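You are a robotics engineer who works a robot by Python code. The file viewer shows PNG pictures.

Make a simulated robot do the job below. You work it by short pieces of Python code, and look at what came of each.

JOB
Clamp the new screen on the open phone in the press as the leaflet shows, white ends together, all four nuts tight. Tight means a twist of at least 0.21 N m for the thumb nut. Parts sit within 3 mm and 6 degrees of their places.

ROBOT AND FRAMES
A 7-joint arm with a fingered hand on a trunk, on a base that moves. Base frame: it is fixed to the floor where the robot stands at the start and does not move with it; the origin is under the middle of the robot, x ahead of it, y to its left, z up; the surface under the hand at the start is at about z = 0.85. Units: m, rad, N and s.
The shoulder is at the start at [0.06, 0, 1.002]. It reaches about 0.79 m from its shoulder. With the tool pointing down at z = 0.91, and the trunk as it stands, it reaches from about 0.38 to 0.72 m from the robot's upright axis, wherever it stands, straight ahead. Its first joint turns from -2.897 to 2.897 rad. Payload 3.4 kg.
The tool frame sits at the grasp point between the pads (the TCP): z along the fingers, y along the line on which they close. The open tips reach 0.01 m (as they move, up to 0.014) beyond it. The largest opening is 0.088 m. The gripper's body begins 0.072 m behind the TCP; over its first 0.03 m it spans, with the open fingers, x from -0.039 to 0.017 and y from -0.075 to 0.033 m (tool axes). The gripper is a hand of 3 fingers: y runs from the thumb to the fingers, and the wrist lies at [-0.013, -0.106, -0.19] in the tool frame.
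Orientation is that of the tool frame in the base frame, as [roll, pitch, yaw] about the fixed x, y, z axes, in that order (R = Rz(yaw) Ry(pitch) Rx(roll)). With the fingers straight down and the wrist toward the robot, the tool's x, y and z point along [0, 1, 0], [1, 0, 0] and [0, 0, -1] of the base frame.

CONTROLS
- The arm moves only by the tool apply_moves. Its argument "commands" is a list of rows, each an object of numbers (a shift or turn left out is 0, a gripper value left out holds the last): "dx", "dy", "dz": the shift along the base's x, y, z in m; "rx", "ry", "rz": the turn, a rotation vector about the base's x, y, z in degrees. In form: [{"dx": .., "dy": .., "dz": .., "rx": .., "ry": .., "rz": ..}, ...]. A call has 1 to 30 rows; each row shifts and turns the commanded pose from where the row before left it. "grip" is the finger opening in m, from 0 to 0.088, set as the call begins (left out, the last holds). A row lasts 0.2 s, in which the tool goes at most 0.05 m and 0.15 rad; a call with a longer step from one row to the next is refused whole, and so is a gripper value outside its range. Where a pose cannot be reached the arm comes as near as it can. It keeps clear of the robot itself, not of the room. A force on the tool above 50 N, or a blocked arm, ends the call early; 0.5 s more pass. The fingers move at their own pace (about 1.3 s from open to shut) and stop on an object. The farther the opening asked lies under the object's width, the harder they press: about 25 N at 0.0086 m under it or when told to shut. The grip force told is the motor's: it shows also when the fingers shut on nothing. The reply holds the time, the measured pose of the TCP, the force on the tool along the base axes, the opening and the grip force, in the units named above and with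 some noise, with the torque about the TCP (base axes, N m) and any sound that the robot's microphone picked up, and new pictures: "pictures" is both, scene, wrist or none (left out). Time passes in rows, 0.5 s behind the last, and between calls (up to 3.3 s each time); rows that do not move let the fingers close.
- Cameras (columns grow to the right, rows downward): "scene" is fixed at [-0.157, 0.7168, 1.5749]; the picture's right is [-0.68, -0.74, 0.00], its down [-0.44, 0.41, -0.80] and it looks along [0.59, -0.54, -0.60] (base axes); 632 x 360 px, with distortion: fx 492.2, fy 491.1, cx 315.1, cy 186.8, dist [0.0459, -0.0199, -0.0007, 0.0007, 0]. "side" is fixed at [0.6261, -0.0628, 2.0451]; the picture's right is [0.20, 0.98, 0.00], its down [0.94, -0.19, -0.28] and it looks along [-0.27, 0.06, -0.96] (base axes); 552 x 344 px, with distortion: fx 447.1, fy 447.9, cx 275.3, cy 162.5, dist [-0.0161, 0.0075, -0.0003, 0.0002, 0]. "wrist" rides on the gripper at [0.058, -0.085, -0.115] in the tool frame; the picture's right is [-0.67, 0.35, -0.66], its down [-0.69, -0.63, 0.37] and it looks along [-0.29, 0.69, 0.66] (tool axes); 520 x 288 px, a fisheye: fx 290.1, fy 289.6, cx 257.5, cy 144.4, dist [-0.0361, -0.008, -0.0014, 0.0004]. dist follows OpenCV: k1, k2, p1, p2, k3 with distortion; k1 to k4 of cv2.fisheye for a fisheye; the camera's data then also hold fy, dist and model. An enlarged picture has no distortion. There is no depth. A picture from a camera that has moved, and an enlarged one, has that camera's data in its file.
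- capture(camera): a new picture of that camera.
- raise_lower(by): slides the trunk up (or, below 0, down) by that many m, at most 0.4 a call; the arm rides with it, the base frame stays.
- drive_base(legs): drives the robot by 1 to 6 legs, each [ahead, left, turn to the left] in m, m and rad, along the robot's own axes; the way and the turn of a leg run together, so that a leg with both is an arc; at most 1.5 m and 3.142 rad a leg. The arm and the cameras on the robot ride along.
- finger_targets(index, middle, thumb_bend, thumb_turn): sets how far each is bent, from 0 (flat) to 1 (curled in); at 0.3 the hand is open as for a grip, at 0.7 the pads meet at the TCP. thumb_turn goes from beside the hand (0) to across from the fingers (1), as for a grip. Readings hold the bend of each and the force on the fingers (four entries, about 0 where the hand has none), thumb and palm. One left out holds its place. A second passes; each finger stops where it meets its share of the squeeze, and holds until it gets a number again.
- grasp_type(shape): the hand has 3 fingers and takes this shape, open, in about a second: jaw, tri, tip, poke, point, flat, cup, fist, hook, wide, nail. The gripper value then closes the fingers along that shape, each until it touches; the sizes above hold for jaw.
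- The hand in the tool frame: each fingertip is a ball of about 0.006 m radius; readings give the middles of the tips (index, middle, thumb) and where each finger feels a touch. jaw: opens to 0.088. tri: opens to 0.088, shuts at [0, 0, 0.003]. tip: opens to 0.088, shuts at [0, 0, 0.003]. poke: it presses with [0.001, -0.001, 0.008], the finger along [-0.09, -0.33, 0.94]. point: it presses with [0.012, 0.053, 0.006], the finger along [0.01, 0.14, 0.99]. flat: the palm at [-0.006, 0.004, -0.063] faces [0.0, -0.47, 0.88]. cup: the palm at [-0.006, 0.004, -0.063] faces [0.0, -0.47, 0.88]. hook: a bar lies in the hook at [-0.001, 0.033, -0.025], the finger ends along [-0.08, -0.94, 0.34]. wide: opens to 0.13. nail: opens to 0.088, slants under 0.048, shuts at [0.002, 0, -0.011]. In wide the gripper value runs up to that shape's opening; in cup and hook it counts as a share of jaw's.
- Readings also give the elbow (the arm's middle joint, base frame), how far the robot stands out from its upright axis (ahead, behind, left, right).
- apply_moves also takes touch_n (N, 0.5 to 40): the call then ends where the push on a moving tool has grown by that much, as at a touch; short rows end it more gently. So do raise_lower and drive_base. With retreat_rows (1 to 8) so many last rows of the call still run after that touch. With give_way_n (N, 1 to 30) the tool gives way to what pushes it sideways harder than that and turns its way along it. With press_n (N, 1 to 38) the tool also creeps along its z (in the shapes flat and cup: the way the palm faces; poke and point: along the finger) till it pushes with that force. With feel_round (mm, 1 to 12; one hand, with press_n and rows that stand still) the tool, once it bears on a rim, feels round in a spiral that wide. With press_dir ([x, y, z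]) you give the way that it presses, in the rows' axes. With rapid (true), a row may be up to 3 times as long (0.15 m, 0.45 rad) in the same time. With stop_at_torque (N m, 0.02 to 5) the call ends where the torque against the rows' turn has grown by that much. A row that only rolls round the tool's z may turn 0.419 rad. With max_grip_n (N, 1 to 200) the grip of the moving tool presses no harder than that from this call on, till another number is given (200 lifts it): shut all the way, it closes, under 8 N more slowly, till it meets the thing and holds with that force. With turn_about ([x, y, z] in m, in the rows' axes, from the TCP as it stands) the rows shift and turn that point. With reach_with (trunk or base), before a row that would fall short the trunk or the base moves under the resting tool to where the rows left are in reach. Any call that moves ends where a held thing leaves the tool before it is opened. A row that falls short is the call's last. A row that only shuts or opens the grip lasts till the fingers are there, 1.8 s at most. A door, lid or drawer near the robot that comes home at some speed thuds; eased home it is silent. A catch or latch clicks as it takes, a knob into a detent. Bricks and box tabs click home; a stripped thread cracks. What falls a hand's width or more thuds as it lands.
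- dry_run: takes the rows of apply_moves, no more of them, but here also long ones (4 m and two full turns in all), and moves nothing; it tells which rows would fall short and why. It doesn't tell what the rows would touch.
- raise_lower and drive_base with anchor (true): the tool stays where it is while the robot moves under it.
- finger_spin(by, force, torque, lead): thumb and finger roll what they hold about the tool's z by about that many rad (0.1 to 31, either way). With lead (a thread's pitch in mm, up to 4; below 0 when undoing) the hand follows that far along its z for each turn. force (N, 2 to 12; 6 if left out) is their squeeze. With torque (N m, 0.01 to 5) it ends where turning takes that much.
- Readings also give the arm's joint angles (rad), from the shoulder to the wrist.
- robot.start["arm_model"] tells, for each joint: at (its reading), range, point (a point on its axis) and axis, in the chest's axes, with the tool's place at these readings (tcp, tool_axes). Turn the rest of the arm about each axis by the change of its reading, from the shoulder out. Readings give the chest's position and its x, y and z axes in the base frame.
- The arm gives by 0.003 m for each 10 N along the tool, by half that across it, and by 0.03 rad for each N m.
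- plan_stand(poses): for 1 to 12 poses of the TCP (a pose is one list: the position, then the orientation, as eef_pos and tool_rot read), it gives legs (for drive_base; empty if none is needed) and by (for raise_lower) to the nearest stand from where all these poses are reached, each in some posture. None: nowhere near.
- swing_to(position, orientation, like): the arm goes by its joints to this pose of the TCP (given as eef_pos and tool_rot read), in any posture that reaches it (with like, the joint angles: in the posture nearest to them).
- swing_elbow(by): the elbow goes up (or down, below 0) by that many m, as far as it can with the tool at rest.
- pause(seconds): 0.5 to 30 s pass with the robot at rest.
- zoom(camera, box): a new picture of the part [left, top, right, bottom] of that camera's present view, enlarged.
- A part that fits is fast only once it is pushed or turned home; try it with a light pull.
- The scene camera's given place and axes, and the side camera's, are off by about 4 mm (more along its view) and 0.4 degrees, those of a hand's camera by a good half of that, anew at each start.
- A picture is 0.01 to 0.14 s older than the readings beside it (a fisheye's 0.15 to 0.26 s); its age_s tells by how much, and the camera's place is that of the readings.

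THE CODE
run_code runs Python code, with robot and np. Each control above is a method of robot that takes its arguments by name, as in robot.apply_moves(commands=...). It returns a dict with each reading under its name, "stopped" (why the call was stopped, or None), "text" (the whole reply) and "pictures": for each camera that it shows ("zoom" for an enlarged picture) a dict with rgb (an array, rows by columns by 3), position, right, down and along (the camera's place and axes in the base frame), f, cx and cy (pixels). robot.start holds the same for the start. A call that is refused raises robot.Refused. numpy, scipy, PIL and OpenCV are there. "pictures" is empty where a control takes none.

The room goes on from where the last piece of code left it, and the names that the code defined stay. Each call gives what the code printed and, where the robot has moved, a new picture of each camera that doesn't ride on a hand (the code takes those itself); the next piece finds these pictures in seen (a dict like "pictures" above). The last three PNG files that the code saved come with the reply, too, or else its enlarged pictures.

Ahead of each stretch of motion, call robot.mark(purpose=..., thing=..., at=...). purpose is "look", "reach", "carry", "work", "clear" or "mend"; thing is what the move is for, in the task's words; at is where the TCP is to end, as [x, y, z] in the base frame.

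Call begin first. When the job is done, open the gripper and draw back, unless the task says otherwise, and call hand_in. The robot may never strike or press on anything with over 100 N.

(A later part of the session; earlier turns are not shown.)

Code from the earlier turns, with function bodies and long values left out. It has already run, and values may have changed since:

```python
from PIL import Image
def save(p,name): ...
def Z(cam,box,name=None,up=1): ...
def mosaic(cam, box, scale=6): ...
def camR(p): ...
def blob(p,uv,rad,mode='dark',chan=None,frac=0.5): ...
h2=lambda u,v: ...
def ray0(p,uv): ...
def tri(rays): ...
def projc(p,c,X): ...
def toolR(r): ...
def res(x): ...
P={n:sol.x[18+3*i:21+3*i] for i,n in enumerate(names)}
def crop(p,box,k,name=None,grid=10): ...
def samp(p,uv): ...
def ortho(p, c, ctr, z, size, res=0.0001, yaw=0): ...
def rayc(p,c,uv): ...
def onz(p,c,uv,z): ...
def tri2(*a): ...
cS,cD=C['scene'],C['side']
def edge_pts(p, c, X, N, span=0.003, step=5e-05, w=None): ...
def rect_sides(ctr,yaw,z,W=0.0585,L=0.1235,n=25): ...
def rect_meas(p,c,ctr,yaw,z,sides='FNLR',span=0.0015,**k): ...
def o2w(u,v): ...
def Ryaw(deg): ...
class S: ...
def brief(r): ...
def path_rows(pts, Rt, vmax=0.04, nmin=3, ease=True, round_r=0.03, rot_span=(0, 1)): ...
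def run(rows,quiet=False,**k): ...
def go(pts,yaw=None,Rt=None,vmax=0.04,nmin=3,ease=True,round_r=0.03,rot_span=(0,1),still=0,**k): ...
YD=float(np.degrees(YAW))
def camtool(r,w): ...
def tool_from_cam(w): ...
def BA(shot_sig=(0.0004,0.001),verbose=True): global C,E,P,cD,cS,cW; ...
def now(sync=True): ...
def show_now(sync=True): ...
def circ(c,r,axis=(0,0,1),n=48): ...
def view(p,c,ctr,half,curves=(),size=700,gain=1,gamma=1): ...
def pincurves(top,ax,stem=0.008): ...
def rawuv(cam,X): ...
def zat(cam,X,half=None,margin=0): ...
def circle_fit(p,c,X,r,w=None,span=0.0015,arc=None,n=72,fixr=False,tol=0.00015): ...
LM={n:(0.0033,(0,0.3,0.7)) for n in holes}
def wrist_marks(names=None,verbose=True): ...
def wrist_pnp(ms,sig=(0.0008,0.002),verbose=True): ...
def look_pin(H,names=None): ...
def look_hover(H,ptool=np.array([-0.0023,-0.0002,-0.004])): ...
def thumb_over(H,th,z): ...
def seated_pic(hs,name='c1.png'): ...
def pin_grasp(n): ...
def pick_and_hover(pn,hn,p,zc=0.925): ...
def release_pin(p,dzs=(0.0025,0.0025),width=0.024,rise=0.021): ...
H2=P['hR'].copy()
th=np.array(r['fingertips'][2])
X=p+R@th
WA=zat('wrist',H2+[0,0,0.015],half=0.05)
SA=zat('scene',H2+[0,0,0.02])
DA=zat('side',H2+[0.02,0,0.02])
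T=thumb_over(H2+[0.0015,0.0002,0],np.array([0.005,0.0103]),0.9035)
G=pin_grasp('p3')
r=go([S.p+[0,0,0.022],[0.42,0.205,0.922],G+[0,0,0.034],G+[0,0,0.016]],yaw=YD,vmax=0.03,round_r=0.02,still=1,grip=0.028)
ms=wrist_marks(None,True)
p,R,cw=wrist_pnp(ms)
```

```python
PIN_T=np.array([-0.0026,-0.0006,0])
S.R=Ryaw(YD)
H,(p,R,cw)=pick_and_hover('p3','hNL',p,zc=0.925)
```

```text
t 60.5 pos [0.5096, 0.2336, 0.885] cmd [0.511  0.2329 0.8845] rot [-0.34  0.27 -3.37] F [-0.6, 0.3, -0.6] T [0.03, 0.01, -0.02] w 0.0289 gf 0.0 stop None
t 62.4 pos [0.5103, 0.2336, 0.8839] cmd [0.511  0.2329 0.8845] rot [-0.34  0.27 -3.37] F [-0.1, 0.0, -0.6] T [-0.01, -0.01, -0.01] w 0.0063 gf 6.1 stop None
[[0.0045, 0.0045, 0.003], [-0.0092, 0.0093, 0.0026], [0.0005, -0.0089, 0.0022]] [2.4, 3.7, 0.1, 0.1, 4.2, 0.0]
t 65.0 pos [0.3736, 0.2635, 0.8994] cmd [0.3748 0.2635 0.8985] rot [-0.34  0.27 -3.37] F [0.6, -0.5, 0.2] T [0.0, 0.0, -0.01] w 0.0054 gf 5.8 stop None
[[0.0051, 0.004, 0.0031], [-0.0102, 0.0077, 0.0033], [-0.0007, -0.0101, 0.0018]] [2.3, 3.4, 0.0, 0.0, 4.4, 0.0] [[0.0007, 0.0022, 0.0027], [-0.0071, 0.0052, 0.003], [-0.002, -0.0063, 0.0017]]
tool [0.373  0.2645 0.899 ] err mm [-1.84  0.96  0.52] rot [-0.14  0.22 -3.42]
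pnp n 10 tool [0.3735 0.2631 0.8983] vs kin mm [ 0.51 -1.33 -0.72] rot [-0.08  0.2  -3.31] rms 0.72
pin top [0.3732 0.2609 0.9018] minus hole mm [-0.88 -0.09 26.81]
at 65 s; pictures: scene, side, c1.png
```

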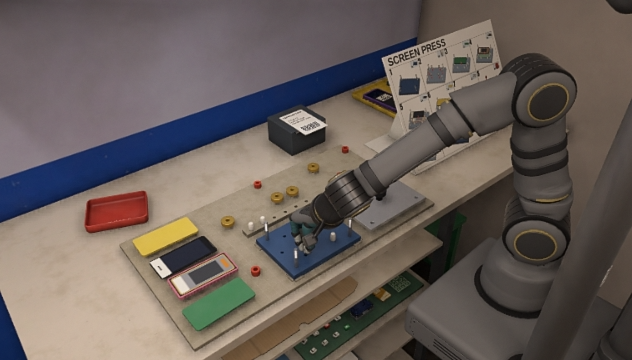

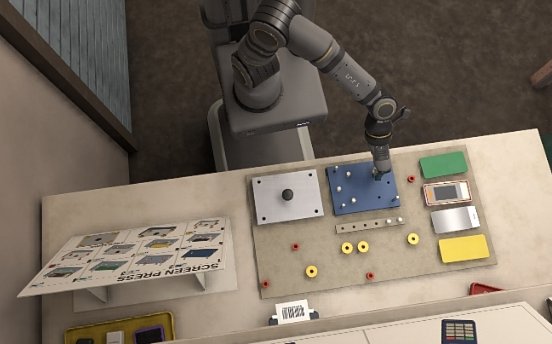

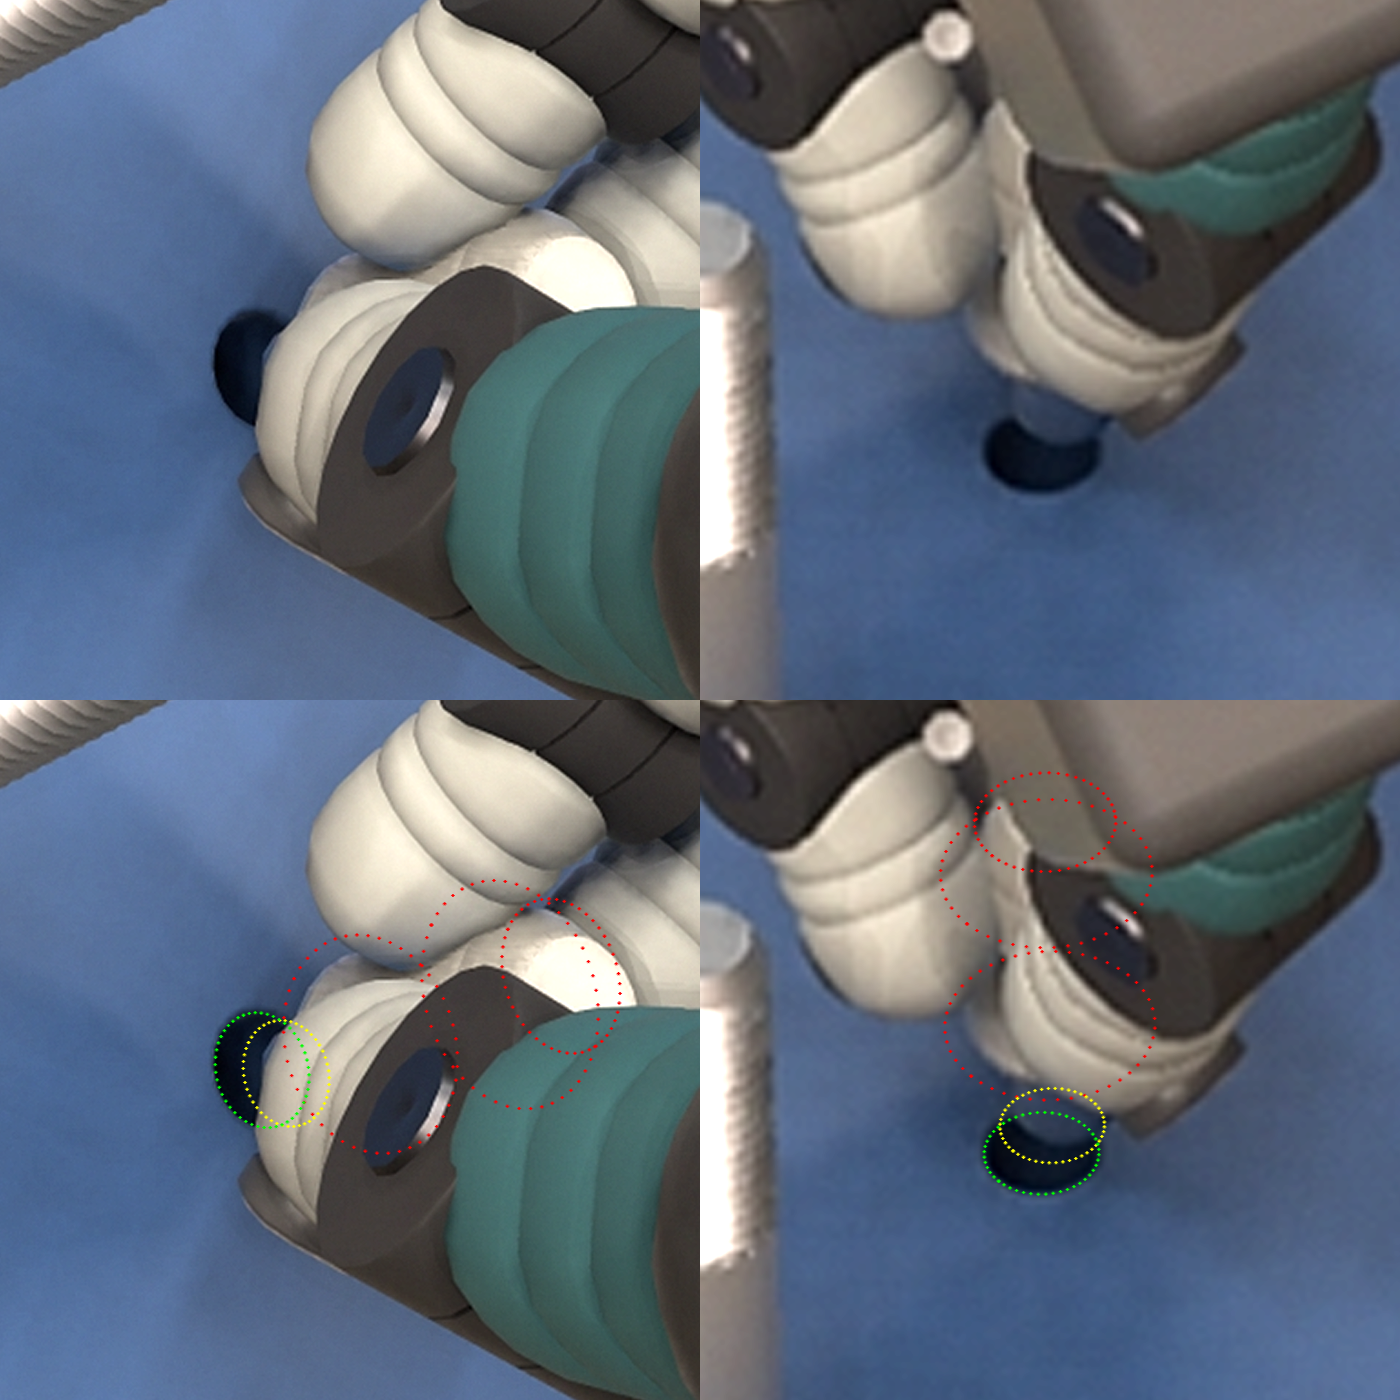

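```python
def insert_pin(p,H,hn,d,d2=(0.0003,0.0005)):
    S.p=p.copy()
    n=int(round((p[2]-0.888-0.002)/0.0018))
    r=run([dict(dx=d[0],dy=d[1],dz=-0.0007),dict(dz=-0.0013)]+[dict(dz=-0.0018)]*n,touch_n=3.5)
    LM.pop(hn,None)
    p,R,cw=look_pin(H)
    if p[2]>0.8928: 
        print('not entered'); return p,R,cw,False
    robot.mark(purpose='work',thing='press the pin home',at=[p[0],p[1],0.885])
    S.p=p.copy()
    r=run([dict(dx=d2[0],dy=d2[1])]+[dict(dx=0.0)]*8,press_n=15,max_grip_n=11,grip=0.0)
    print([l for l in r['text'].split('\n') if l.startswith(('heard','mean','finger'))])
    p,R,cw=look_pin(H)
    return p,R,cw,'snap' in r['text']
p,R,cw,ok=insert_pin(p,H,'hNL',(0.0007,0.001))
```

```text
t 66.9 pos [0.375, 0.2652, 0.8929] cmd [0.3742 0.2641 0.8873] rot [-0.34  0.27 -3.37] F [0.4, 0.7, -1.3] T [0.0, 0.0, -0.02] w 0.0027 gf 9.0 stop stopped in row 7: the force on the tool changed by as much as was asked; the commanded pose now lies on the row's line, as far along as the tool got
tool [0.3739 0.2646 0.893 ] err mm [-0.28  0.47  5.73] rot [-0.27  0.31 -3.5 ]
pnp n 6 tool [0.3751 0.2643 0.8915] vs kin mm [ 1.15 -0.29 -1.57] rot [-0.18  0.28 -3.36] rms 0.75
t 69.1 pos [0.3762, 0.265, 0.8843] cmd [0.3754 0.2648 0.8915] rot [-0.17 -0.09 -3.37] F [0.0, 0.5, 13.9] T [-0.07, -0.04, 0.01] w 0.0048 gf 10.9 stop None
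['mean force: [0.8, -0.53, 10.69]', 'finger forces: [4.5, 11.9, 0.0, 0.1, 10.9, 0.0]', 'fingertips: [[0.005, 0.0004, 0.0015], [-0.0103, 0.0085, 0.0025], [0.0015, -0.0074, 0.0006]]', 'heard: snap']
tool [0.375  0.2654 0.8833] err mm [-0.42  0.55 -8.17] rot [-0.01 -0.06 -3.52]
pnp n 9 tool [0.3757 0.2649 0.8826] vs kin mm [ 0.71 -0.5  -0.69] rot [ 0.08 -0.07 -3.35] rms 0.69
at 69 s; pictures: scene, side, c1.png
```

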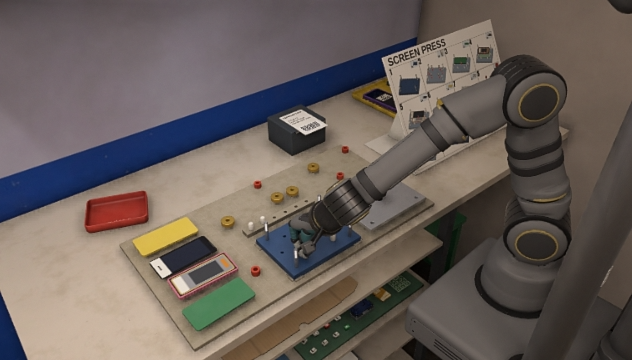

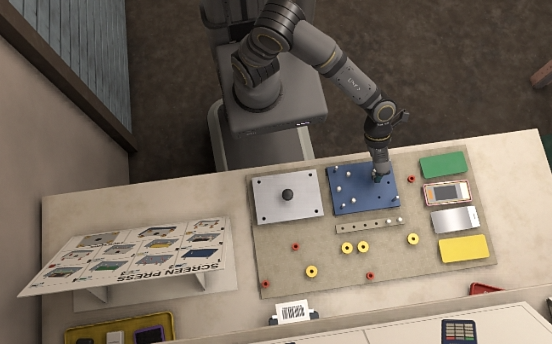

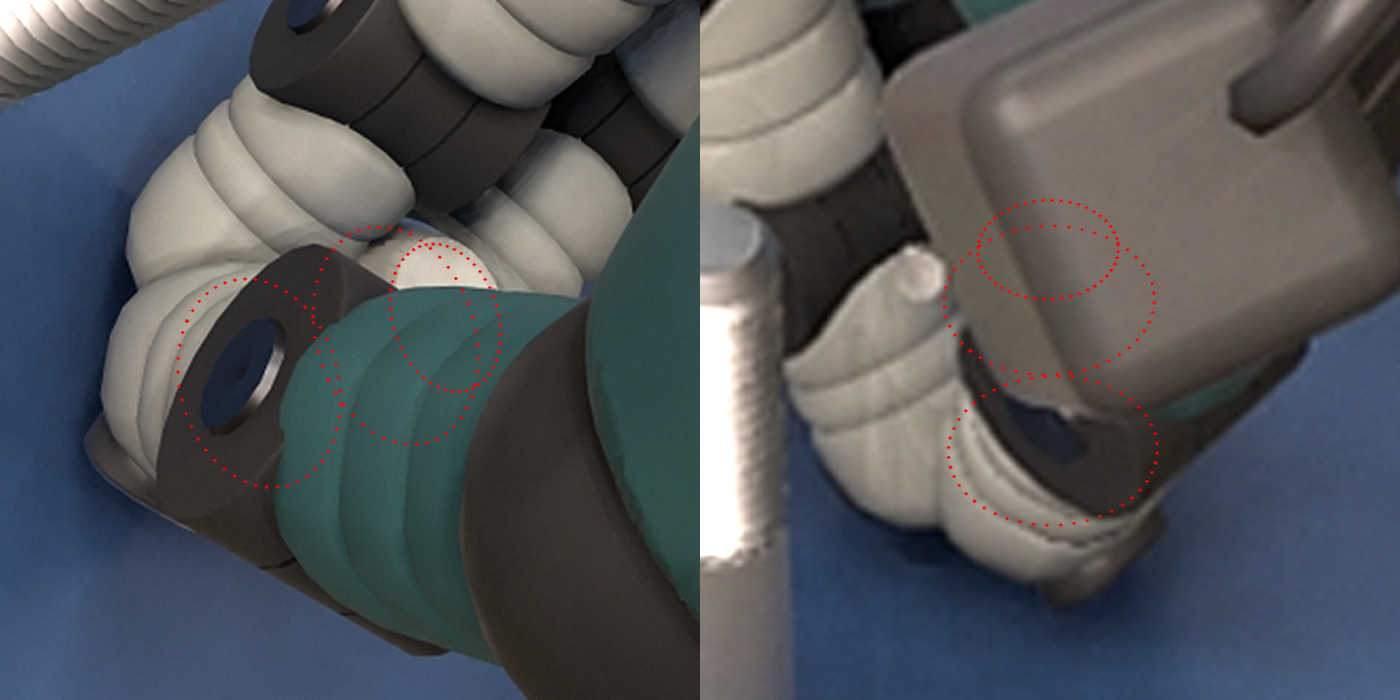

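```python
def release_and_go(p,G,vias=(),thing='next pin',rise=0.026,width=0.026,top=0.034,hov=0.016):
    robot.mark(purpose='clear',thing='pin',at=[p[0],p[1],p[2]+rise])
    run([dict(dz=0.0028),dict(dz=0.0028)],quiet=True)
    S.p=p.copy()+[0,0,-0.001]; S.R=Ryaw(YD)
    run([dict(dx=0.0)],grip=width,quiet=True)
    robot.mark(purpose='reach',thing=thing,at=G.tolist())
    r=go([S.p+[0,0,rise+0.01]]+list(vias)+[G+[0,0,top],G+[0,0,hov]],yaw=YD,vmax=0.03,round_r=0.016,still=1)
    show_now(False); ms=wrist_marks(None,True); return wrist_pnp(ms)
P['qhNL']=P['hNL']+[0,0,0.0165]; LM['qhNL']=(0.0043,None)
p,R,cw=release_and_go(p,pin_grasp('p2'),vias=[[0.44,0.255,0.922]],thing='fifth pin')
seated_pic(['hNR','hNL'],'c2.png')
```

```text
t 74.5 pos [0.5111, 0.2633, 0.9017] cmd [0.5127 0.2628 0.9005] rot [-0.33  0.39 -3.31] F [0.3, -0.4, -0.1] T [0.01, -0.01, -0.01] w 0.0253 gf 0.1 stop None
tool [0.512  0.2634 0.9023] err mm [-0.78  0.63  1.79] rot [-0.15  0.33 -3.46]
sFL [-0.43  0.14] 2.97 0.94
p1 [-0.5   0.47] 4.29 0.78
p2 [-0.59  0.45] 4.32 0.69
r2 [0.63 0.15] 4.74 0.38
r4 [-0.21 -0.58] 5.15 0.32
pnp n 3 tool [0.5124 0.2631 0.9024] vs kin mm [ 0.43 -0.33  0.13] rot [-0.21  0.27 -3.5 ] rms 0.44
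at 74 s; pictures: scene, side, c2.png
```

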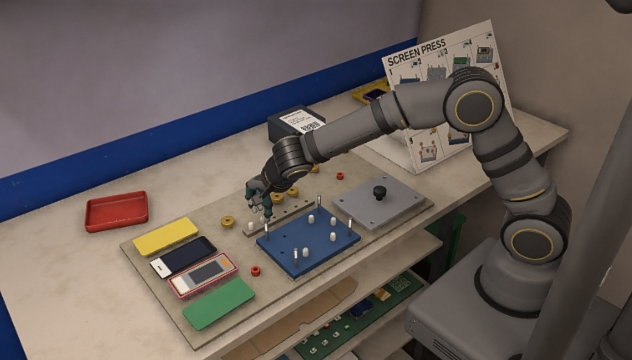

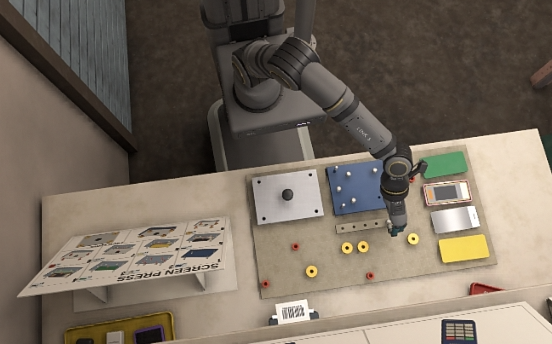

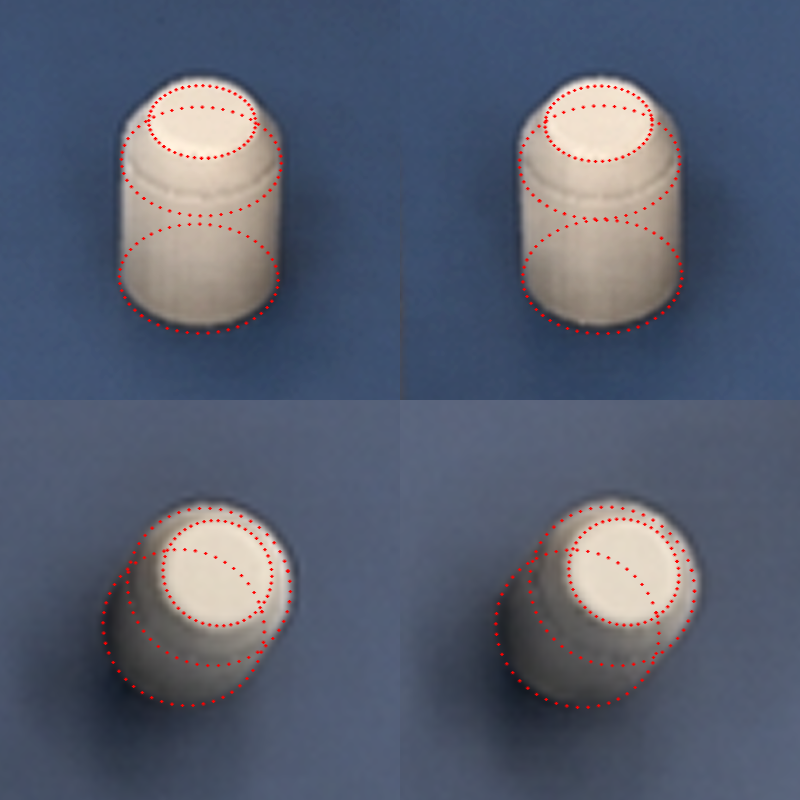

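```python
PIN_T=np.array([-0.0030,-0.0008,0])
S.R=Ryaw(YD)
H,(p,R,cw)=pick_and_hover('p2','hFL',p,zc=0.918)
```

```text
t 75.6 pos [0.5115, 0.2628, 0.8849] cmd [0.5127 0.2628 0.8845] rot [-0.33  0.39 -3.31] F [-0.3, 0.2, -0.5] T [0.03, 0.02, -0.03] w 0.0253 gf 0.1 stop None
t 77.3 pos [0.512, 0.2629, 0.8844] cmd [0.5127 0.2628 0.8845] rot [-0.33  0.39 -3.31] F [0.9, -0.2, -0.3] T [0.0, -0.02, 0.02] w 0.0038 gf 5.6 stop None
[[0.0049, 0.0089, 0.0034], [-0.01, 0.0078, 0.0038], [0.0008, -0.0089, 0.0035]] [2.8, 3.1, 0.0, 0.0, 5.7, 0.0]
t 79.0 pos [0.4468, 0.2593, 0.8974] cmd [0.4468 0.2595 0.8985] rot [-0.33  0.39 -3.31] F [0.0, -0.8, 0.6] T [-0.04, 0.0, 0.01] w 0.0038 gf 6.0 stop None
[[0.0049, 0.0089, 0.0034], [-0.0079, 0.0077, 0.004], [0.0018, -0.0084, 0.0027]] [3.0, 4.2, 0.0, 0.0, 6.1, 0.1] [[0.0029, 0.006, 0.0036], [-0.0057, 0.0057, 0.0038], [-0.0001, -0.004, 0.0037]]
tool [0.4471 0.2594 0.8979] err mm [ 0.32 -0.08 -0.63] rot [-0.23  0.26 -3.43]
pnp n 6 tool [0.4471 0.2592 0.8985] vs kin mm [-0.02 -0.21  0.61] rot [-0.08  0.12 -3.3 ] rms 1.01
pin top [0.4468 0.2569 0.902 ] minus hole mm [ 0.96  0.37 26.93]
at 79 s; pictures: scene, side, c1.png
```

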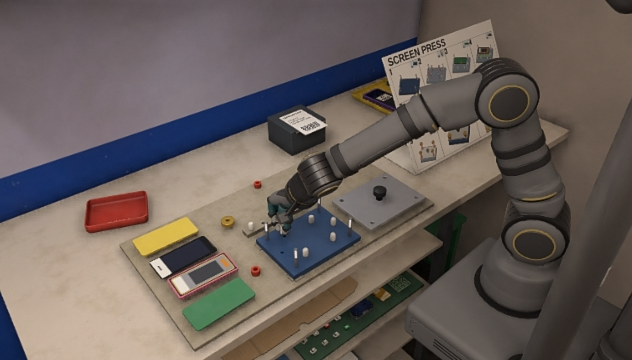

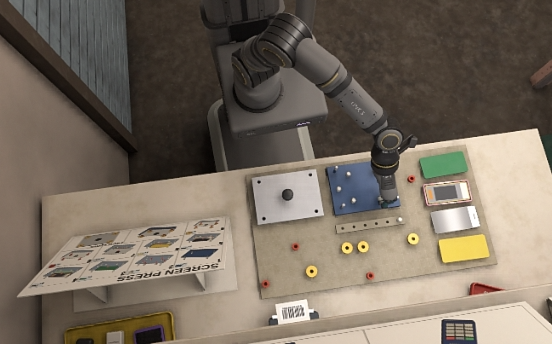

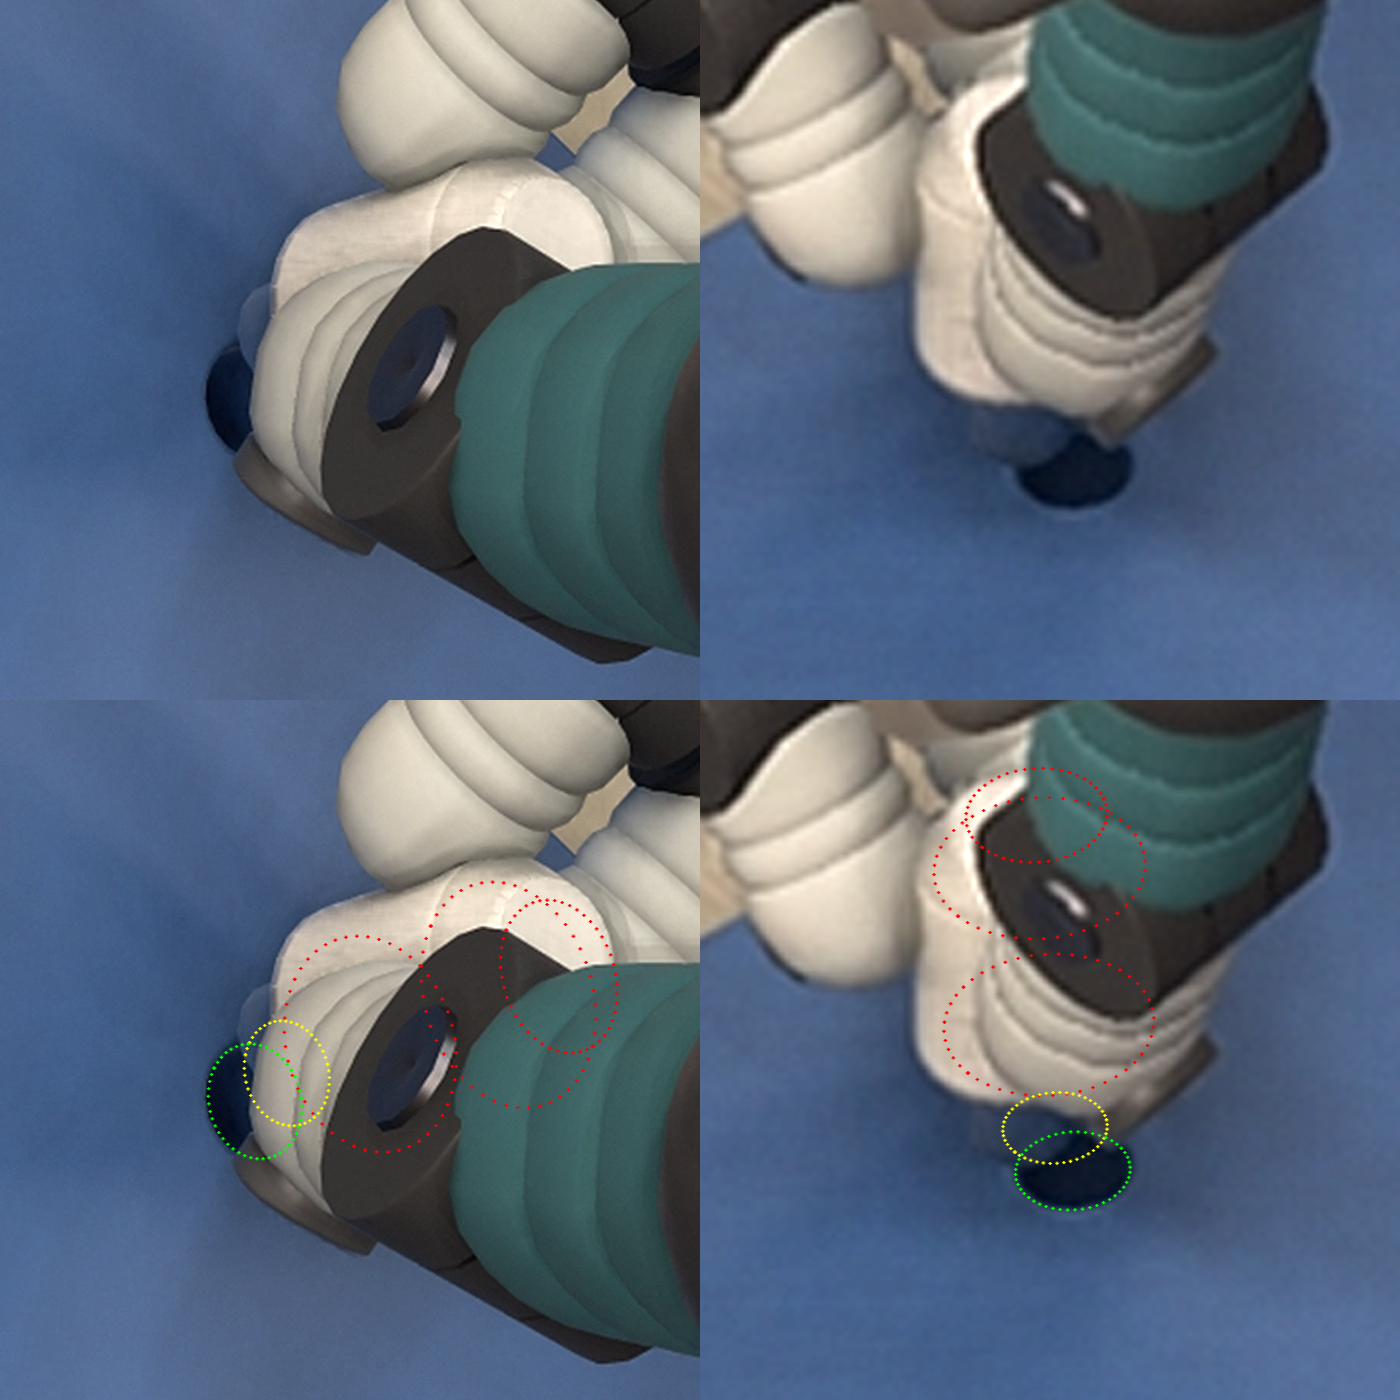

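```python
S.p=p.copy()
run([dict(dx=-0.0012,dy=-0.001,dz=0.0)],quiet=True) if False else None
def insert_pin2(p,H,hn,d,d2=(0.0003,0.0005)):
    S.p=p.copy()
    n=int(round((p[2]-0.888-0.001)/0.0018))
    r=run([dict(dx=d[0],dy=d[1],dz=-0.0002),dict(dz=-0.0008)]+[dict(dz=-0.0018)]*n,touch_n=3.5)
    LM.pop(hn,None)
    p,R,cw=look_pin(H)
    if p[2]>0.8928: 
        print('not entered'); return p,R,cw,False
    robot.mark(purpose='work',thing='press the pin home',at=[p[0],p[1],0.885])
    S.p=p.copy()
    r=run([dict(dx=d2[0],dy=d2[1])]+[dict(dx=0.0)]*8,press_n=15,max_grip_n=11,grip=0.0)
    print([l for l in r['text'].split('\n') if l.startswith(('heard','mean','finger'))])
    p,R,cw=look_pin(H)
    return p,R,cw,'snap' in r['text']
p,R,cw,ok=insert_pin2(p,H,'hFL',(-0.0021,-0.0018))
```

```text
t 80.7 pos [0.4448, 0.2587, 0.8959] cmd [0.445  0.2574 0.8885] rot [-0.33  0.39 -3.31] F [0.9, -1.5, 1.2] T [-0.02, -0.01, -0.03] w 0.0034 gf 8.6 stop stopped in row 6: the force on the tool changed by as much as was asked; the commanded pose now lies on the row's line, as far along as the tool got
tool [0.444  0.2585 0.8964] err mm [-0.97  1.15  7.9 ] rot [-0.26  0.2  -3.43]
pnp n 4 tool [0.4451 0.2577 0.8945] vs kin mm [ 1.05 -0.78 -1.85] rot [-0.28  0.2  -3.43] rms 0.82
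not entered
at 81 s; pictures: scene, side, c1.png
```

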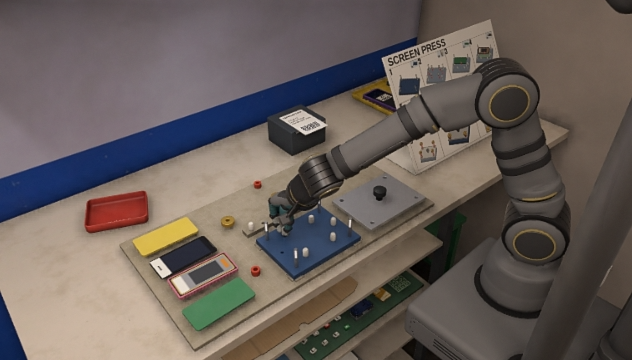

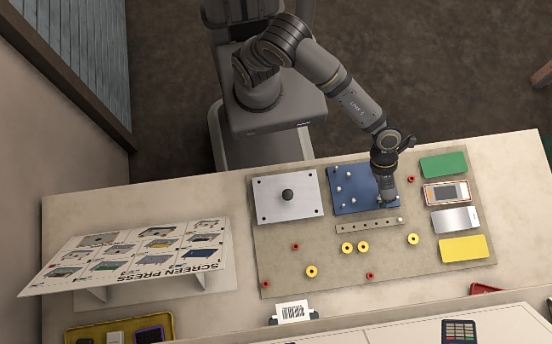

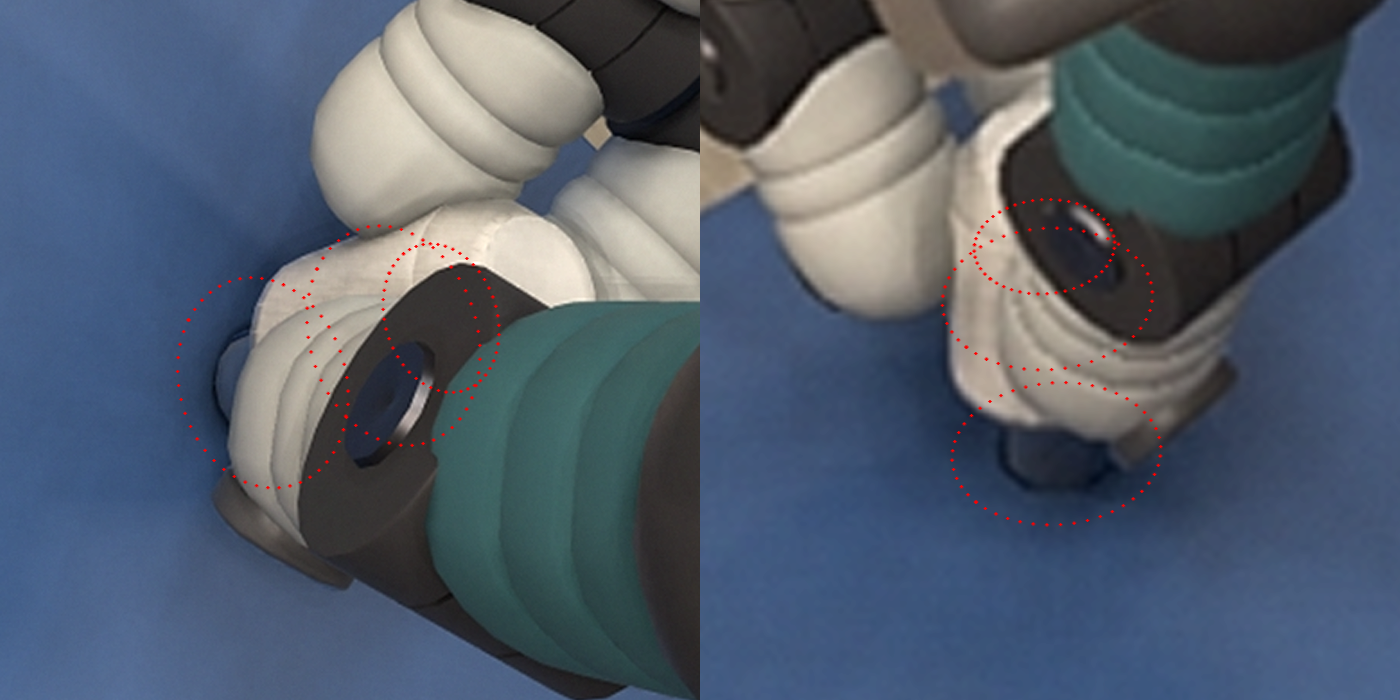

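```python
robot.mark(purpose='work',thing='press the fifth pin home',at=[0.446,0.258,0.885])
S.p=p.copy()
r=run([dict(dx=0.0007,dy=-0.0001)]+[dict(dx=0.0)]*4,press_n=6)
print([l for l in r['text'].split('\n') if l.startswith(('heard','mean','finger'))])
p,R,cw=look_pin(H)
```

```text
t 82.0 pos [0.4455, 0.2571, 0.8931] cmd [0.4458 0.2576 0.8945] rot [-0.34  0.27 -3.31] F [0.4, -0.6, 3.2] T [-0.02, -0.02, 0.0] w 0.0044 gf 8.2 stop None
['mean force: [0.54, -0.65, 3.14]', 'finger forces: [4.9, 6.4, 0.0, 0.0, 8.5, 0.1]', 'fingertips: [[0.0053, 0.0074, 0.0028], [-0.0093, 0.0069, 0.0039], [0.0012, -0.0081, 0.0011]]']
tool [0.4453 0.2571 0.8926] err mm [-0.44 -0.56 -1.9 ] rot [-0.23  0.36 -3.5 ]
pnp n 4 tool [0.4454 0.2566 0.8918] vs kin mm [ 0.09 -0.44 -0.87] rot [-0.28  0.28 -3.48] rms 0.79
at 82 s; pictures: scene, side, c1.png
```

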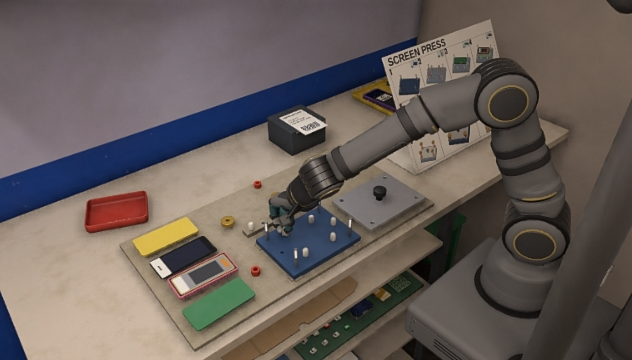

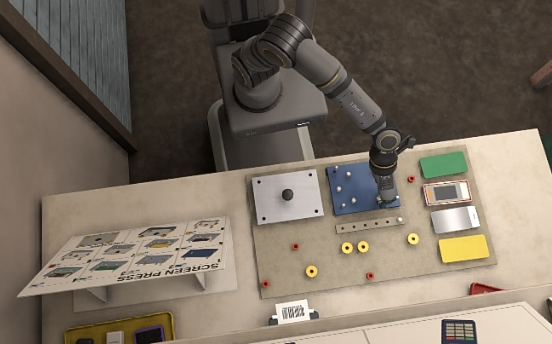

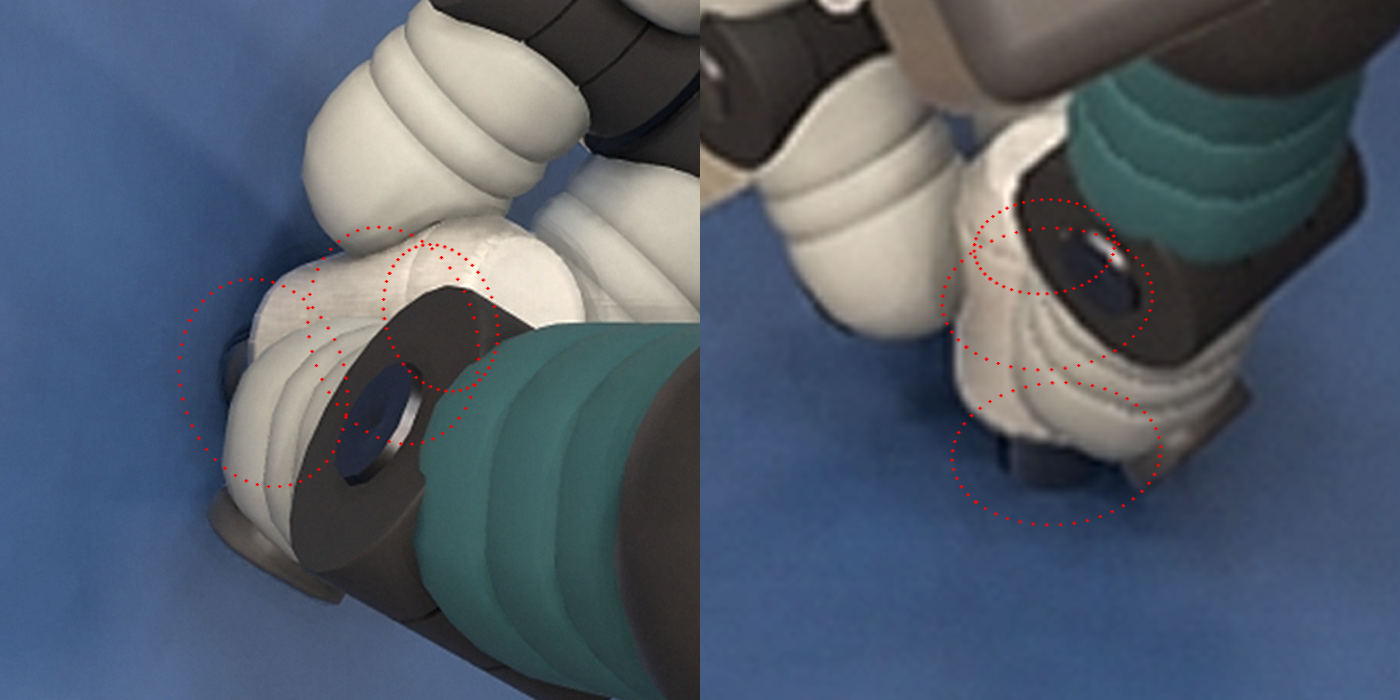

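```python
S.p=p.copy()
r=run([dict(dx=0.0005,dy=0.001)]+[dict(dx=0.0)]*8,press_n=15,max_grip_n=11,grip=0.0)
print([l for l in r['text'].split('\n') if l.startswith(('heard','mean','finger'))])
p,R,cw=look_pin(H)
```

```text
t 84.0 pos [0.4451, 0.258, 0.8854] cmd [0.4459 0.2576 0.8918] rot [-0.23  0.04 -3.48] F [0.5, -2.1, 13.7] T [-0.09, 0.01, -0.01] w 0.0047 gf 11.3 stop None
['mean force: [0.87, -1.02, 9.74]', 'finger forces: [5.8, 10.1, 0.1, 0.0, 12.0, 0.0]', 'fingertips: [[0.0058, 0.0071, 0.0034], [-0.0093, 0.0069, 0.0039], [0.0012, -0.0081, 0.0011]]', 'heard: snap']
tool [0.4461 0.2569 0.8851] err mm [ 0.13 -0.72 -6.62] rot [-0.13 -0.07 -3.45]
pnp n 3 tool [0.4459 0.2571 0.8843] vs kin mm [-0.17  0.23 -0.87] rot [-0.14 -0.05 -3.43] rms 0.4
at 84 s; pictures: scene, side, c1.png
```

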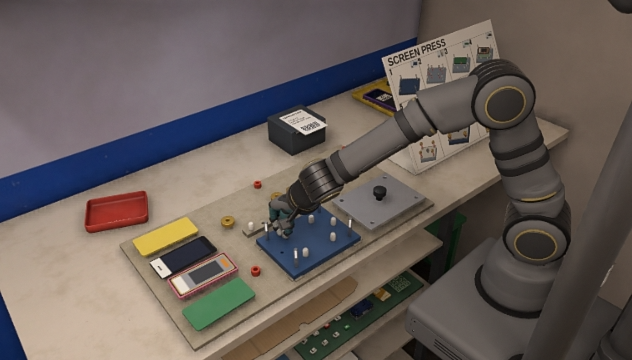

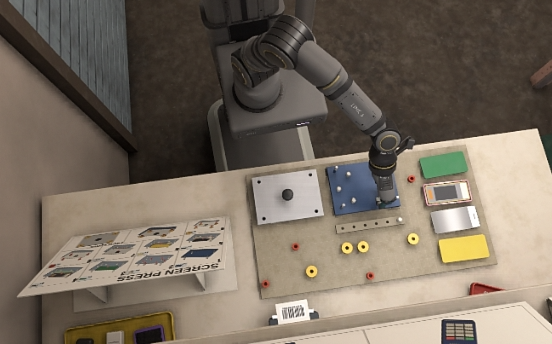

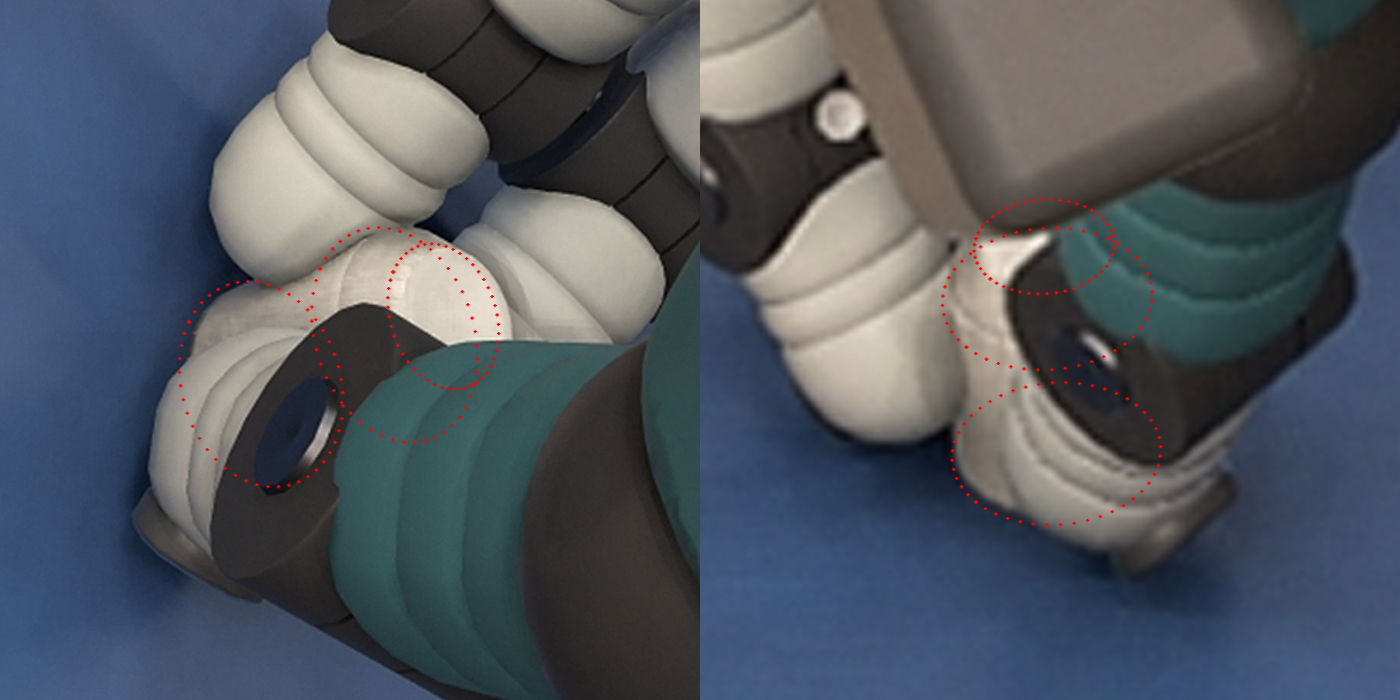

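```python
YL=-25.0
robot.mark(purpose='clear',thing='pin',at=[p[0],p[1],p[2]+0.03])
run([dict(dz=0.0028),dict(dz=0.0028)],quiet=True)
S.p=p.copy()+[0,0,-0.001]; S.R=Ryaw(YD)
run([dict(dx=0.0)],grip=0.026,quiet=True)
G=P['p1'].copy(); G[2]=0.8845; G+=Ryaw(YL)@[0.0012,0.0,0]
robot.mark(purpose='reach',thing='sixth pin',at=G.tolist())
r=go([S.p+[0,0,0.058],G+[0,0,0.058],G+[0,0,0.016]],yaw=YL,vmax=0.03,round_r=0.022,still=1,rot_span=(0.25,0.9))
P['qhFL']=P['hFL']+[0,0,0.0165]; LM['qhFL']=(0.0043,None)
show_now(False); ms=wrist_marks(None,True); p,R,cw=wrist_pnp(ms)
seated_pic(['hFR','hFL'],'c2.png')
```

```text
t 89.6 pos [0.514, 0.2937, 0.9012] cmd [0.5154 0.2922 0.9005] rot [ -0.11   0.59 -24.74] F [0.2, 0.3, -0.6] T [-0.02, 0.01, -0.01] w 0.0264 gf 0.1 stop None
tool [0.5153 0.2945 0.9015] err mm [-0.1   2.26  1.03] rot [ -0.09   0.4  -24.87]
p1 [0.8  2.23] 4.33 0.69
r2 [ 1.65 -1.19] 6.63 0.35
r3 [-0.15  1.41] 4.07 0.28
r4 [ 0.07 -0.1 ] 3.43 0.25
pnp n 1 tool [0.5142 0.2928 0.9022] vs kin mm [-1.07 -1.67  0.72] rot [ -0.14   0.41 -24.9 ] rms 0.88
at 90 s; pictures: scene, side, c2.png
```

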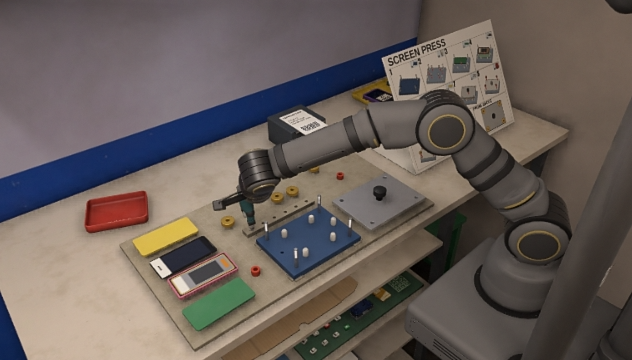

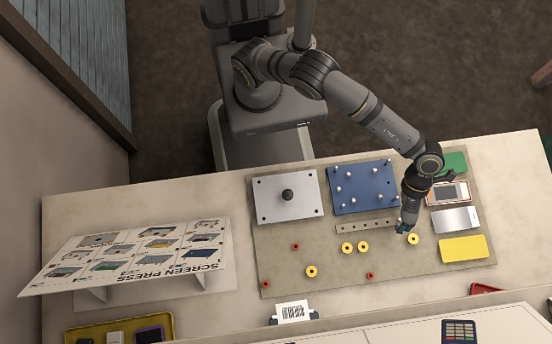

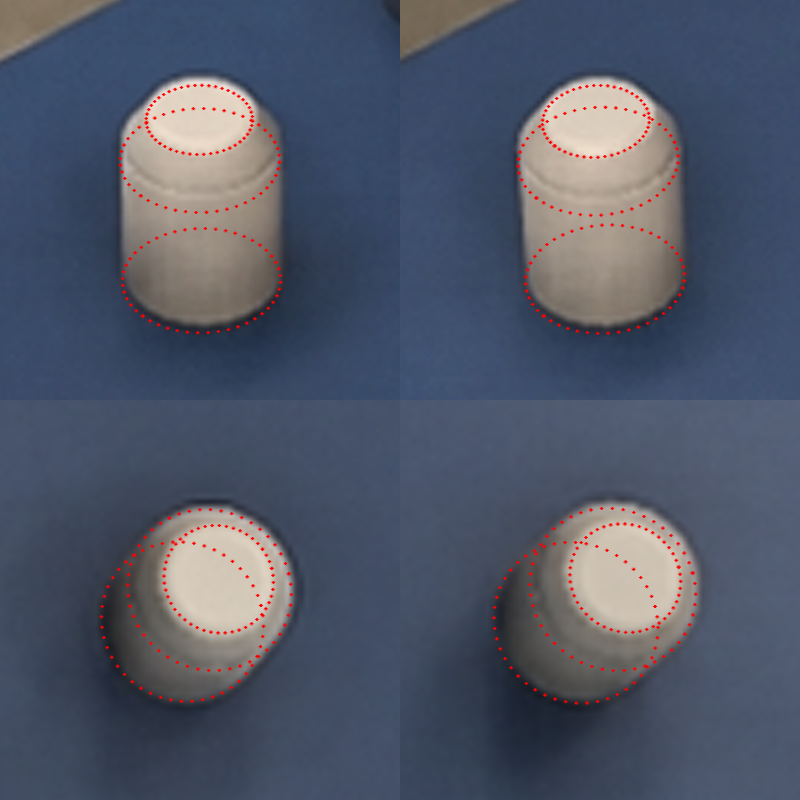

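```python
LM.pop('p1',None)
S.p=p.copy()+[0.0002,0,-0.0004]; S.R=Ryaw(YL)
go(G,nmin=3)
r=run([dict(dx=0.0)],grip=0.0,max_grip_n=8.5)
print(r['fingertips'],r['finger forces'])
H=P['hL'].copy()
T=H-Ryaw(YL)@np.array([-0.0023,0.0,0]); T[2]=0.899
robot.mark(purpose='carry',thing='sixth pin into the left end hole',at=[T[0],T[1],0.886])
q=S.p.copy()
r=go([q+[0,0,0.025],[q[0]-0.006,q[1],0.957],[T[0]+0.002,T[1],0.957],T],vmax=0.03,round_r=0.02,still=1)
print(r['fingertips'],r['finger forces'],r.get('touch'))
p,R,cw=look_hover(H,np.array([-0.0023,0.0,-0.0035]))
```

```text
t 90.5 pos [0.5165, 0.2923, 0.8841] cmd [0.5154 0.2922 0.8845] rot [ -0.06   0.52 -24.74] F [1.1, -0.2, -0.2] T [0.01, 0.02, 0.0] w 0.0264 gf 0.1 stop None
t 92.4 pos [0.5167, 0.2926, 0.8842] cmd [0.5154 0.2922 0.8845] rot [ -0.06   0.52 -24.74] F [-0.8, -1.5, 0.4] T [-0.01, -0.01, 0.04] w 0.0037 gf 5.9 stop None
[[0.0052, 0.0081, 0.0026], [-0.0101, 0.008, 0.0028], [-0.0004, -0.0085, 0.0031]] [3.8, 4.3, 0.1, 0.0, 5.7, 0.0]
t 95.1 pos [0.4136, 0.2954, 0.8987] cmd [0.4129 0.2931 0.899 ] rot [ -0.06   0.52 -24.74] F [-0.1, 0.2, 1.0] T [-0.01, 0.0, 0.03] w 0.0038 gf 8.5 stop None
[[0.0055, 0.0067, 0.0036], [-0.0086, 0.009, 0.0024], [0.0001, -0.0086, 0.0021]] [5.3, 7.1, 0.1, 0.0, 8.0, 0.0] [[0.0017, 0.0053, 0.0031], [-0.0056, 0.0055, 0.0032], [-0.0004, -0.0036, 0.0028]]
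tool [0.4135 0.2954 0.8988] err mm [ 0.54  2.21 -0.17] rot [ -0.07   0.54 -24.78]
pnp n 3 tool [0.4136 0.2931 0.8985] vs kin mm [ 0.14 -2.29 -0.36] rot [ -0.12   0.47 -24.71] rms 0.9
pin top [0.4127 0.291  0.902 ] minus hole mm [ 0.72 -0.08 26.98]
at 95 s; pictures: scene, side, c1.png
```

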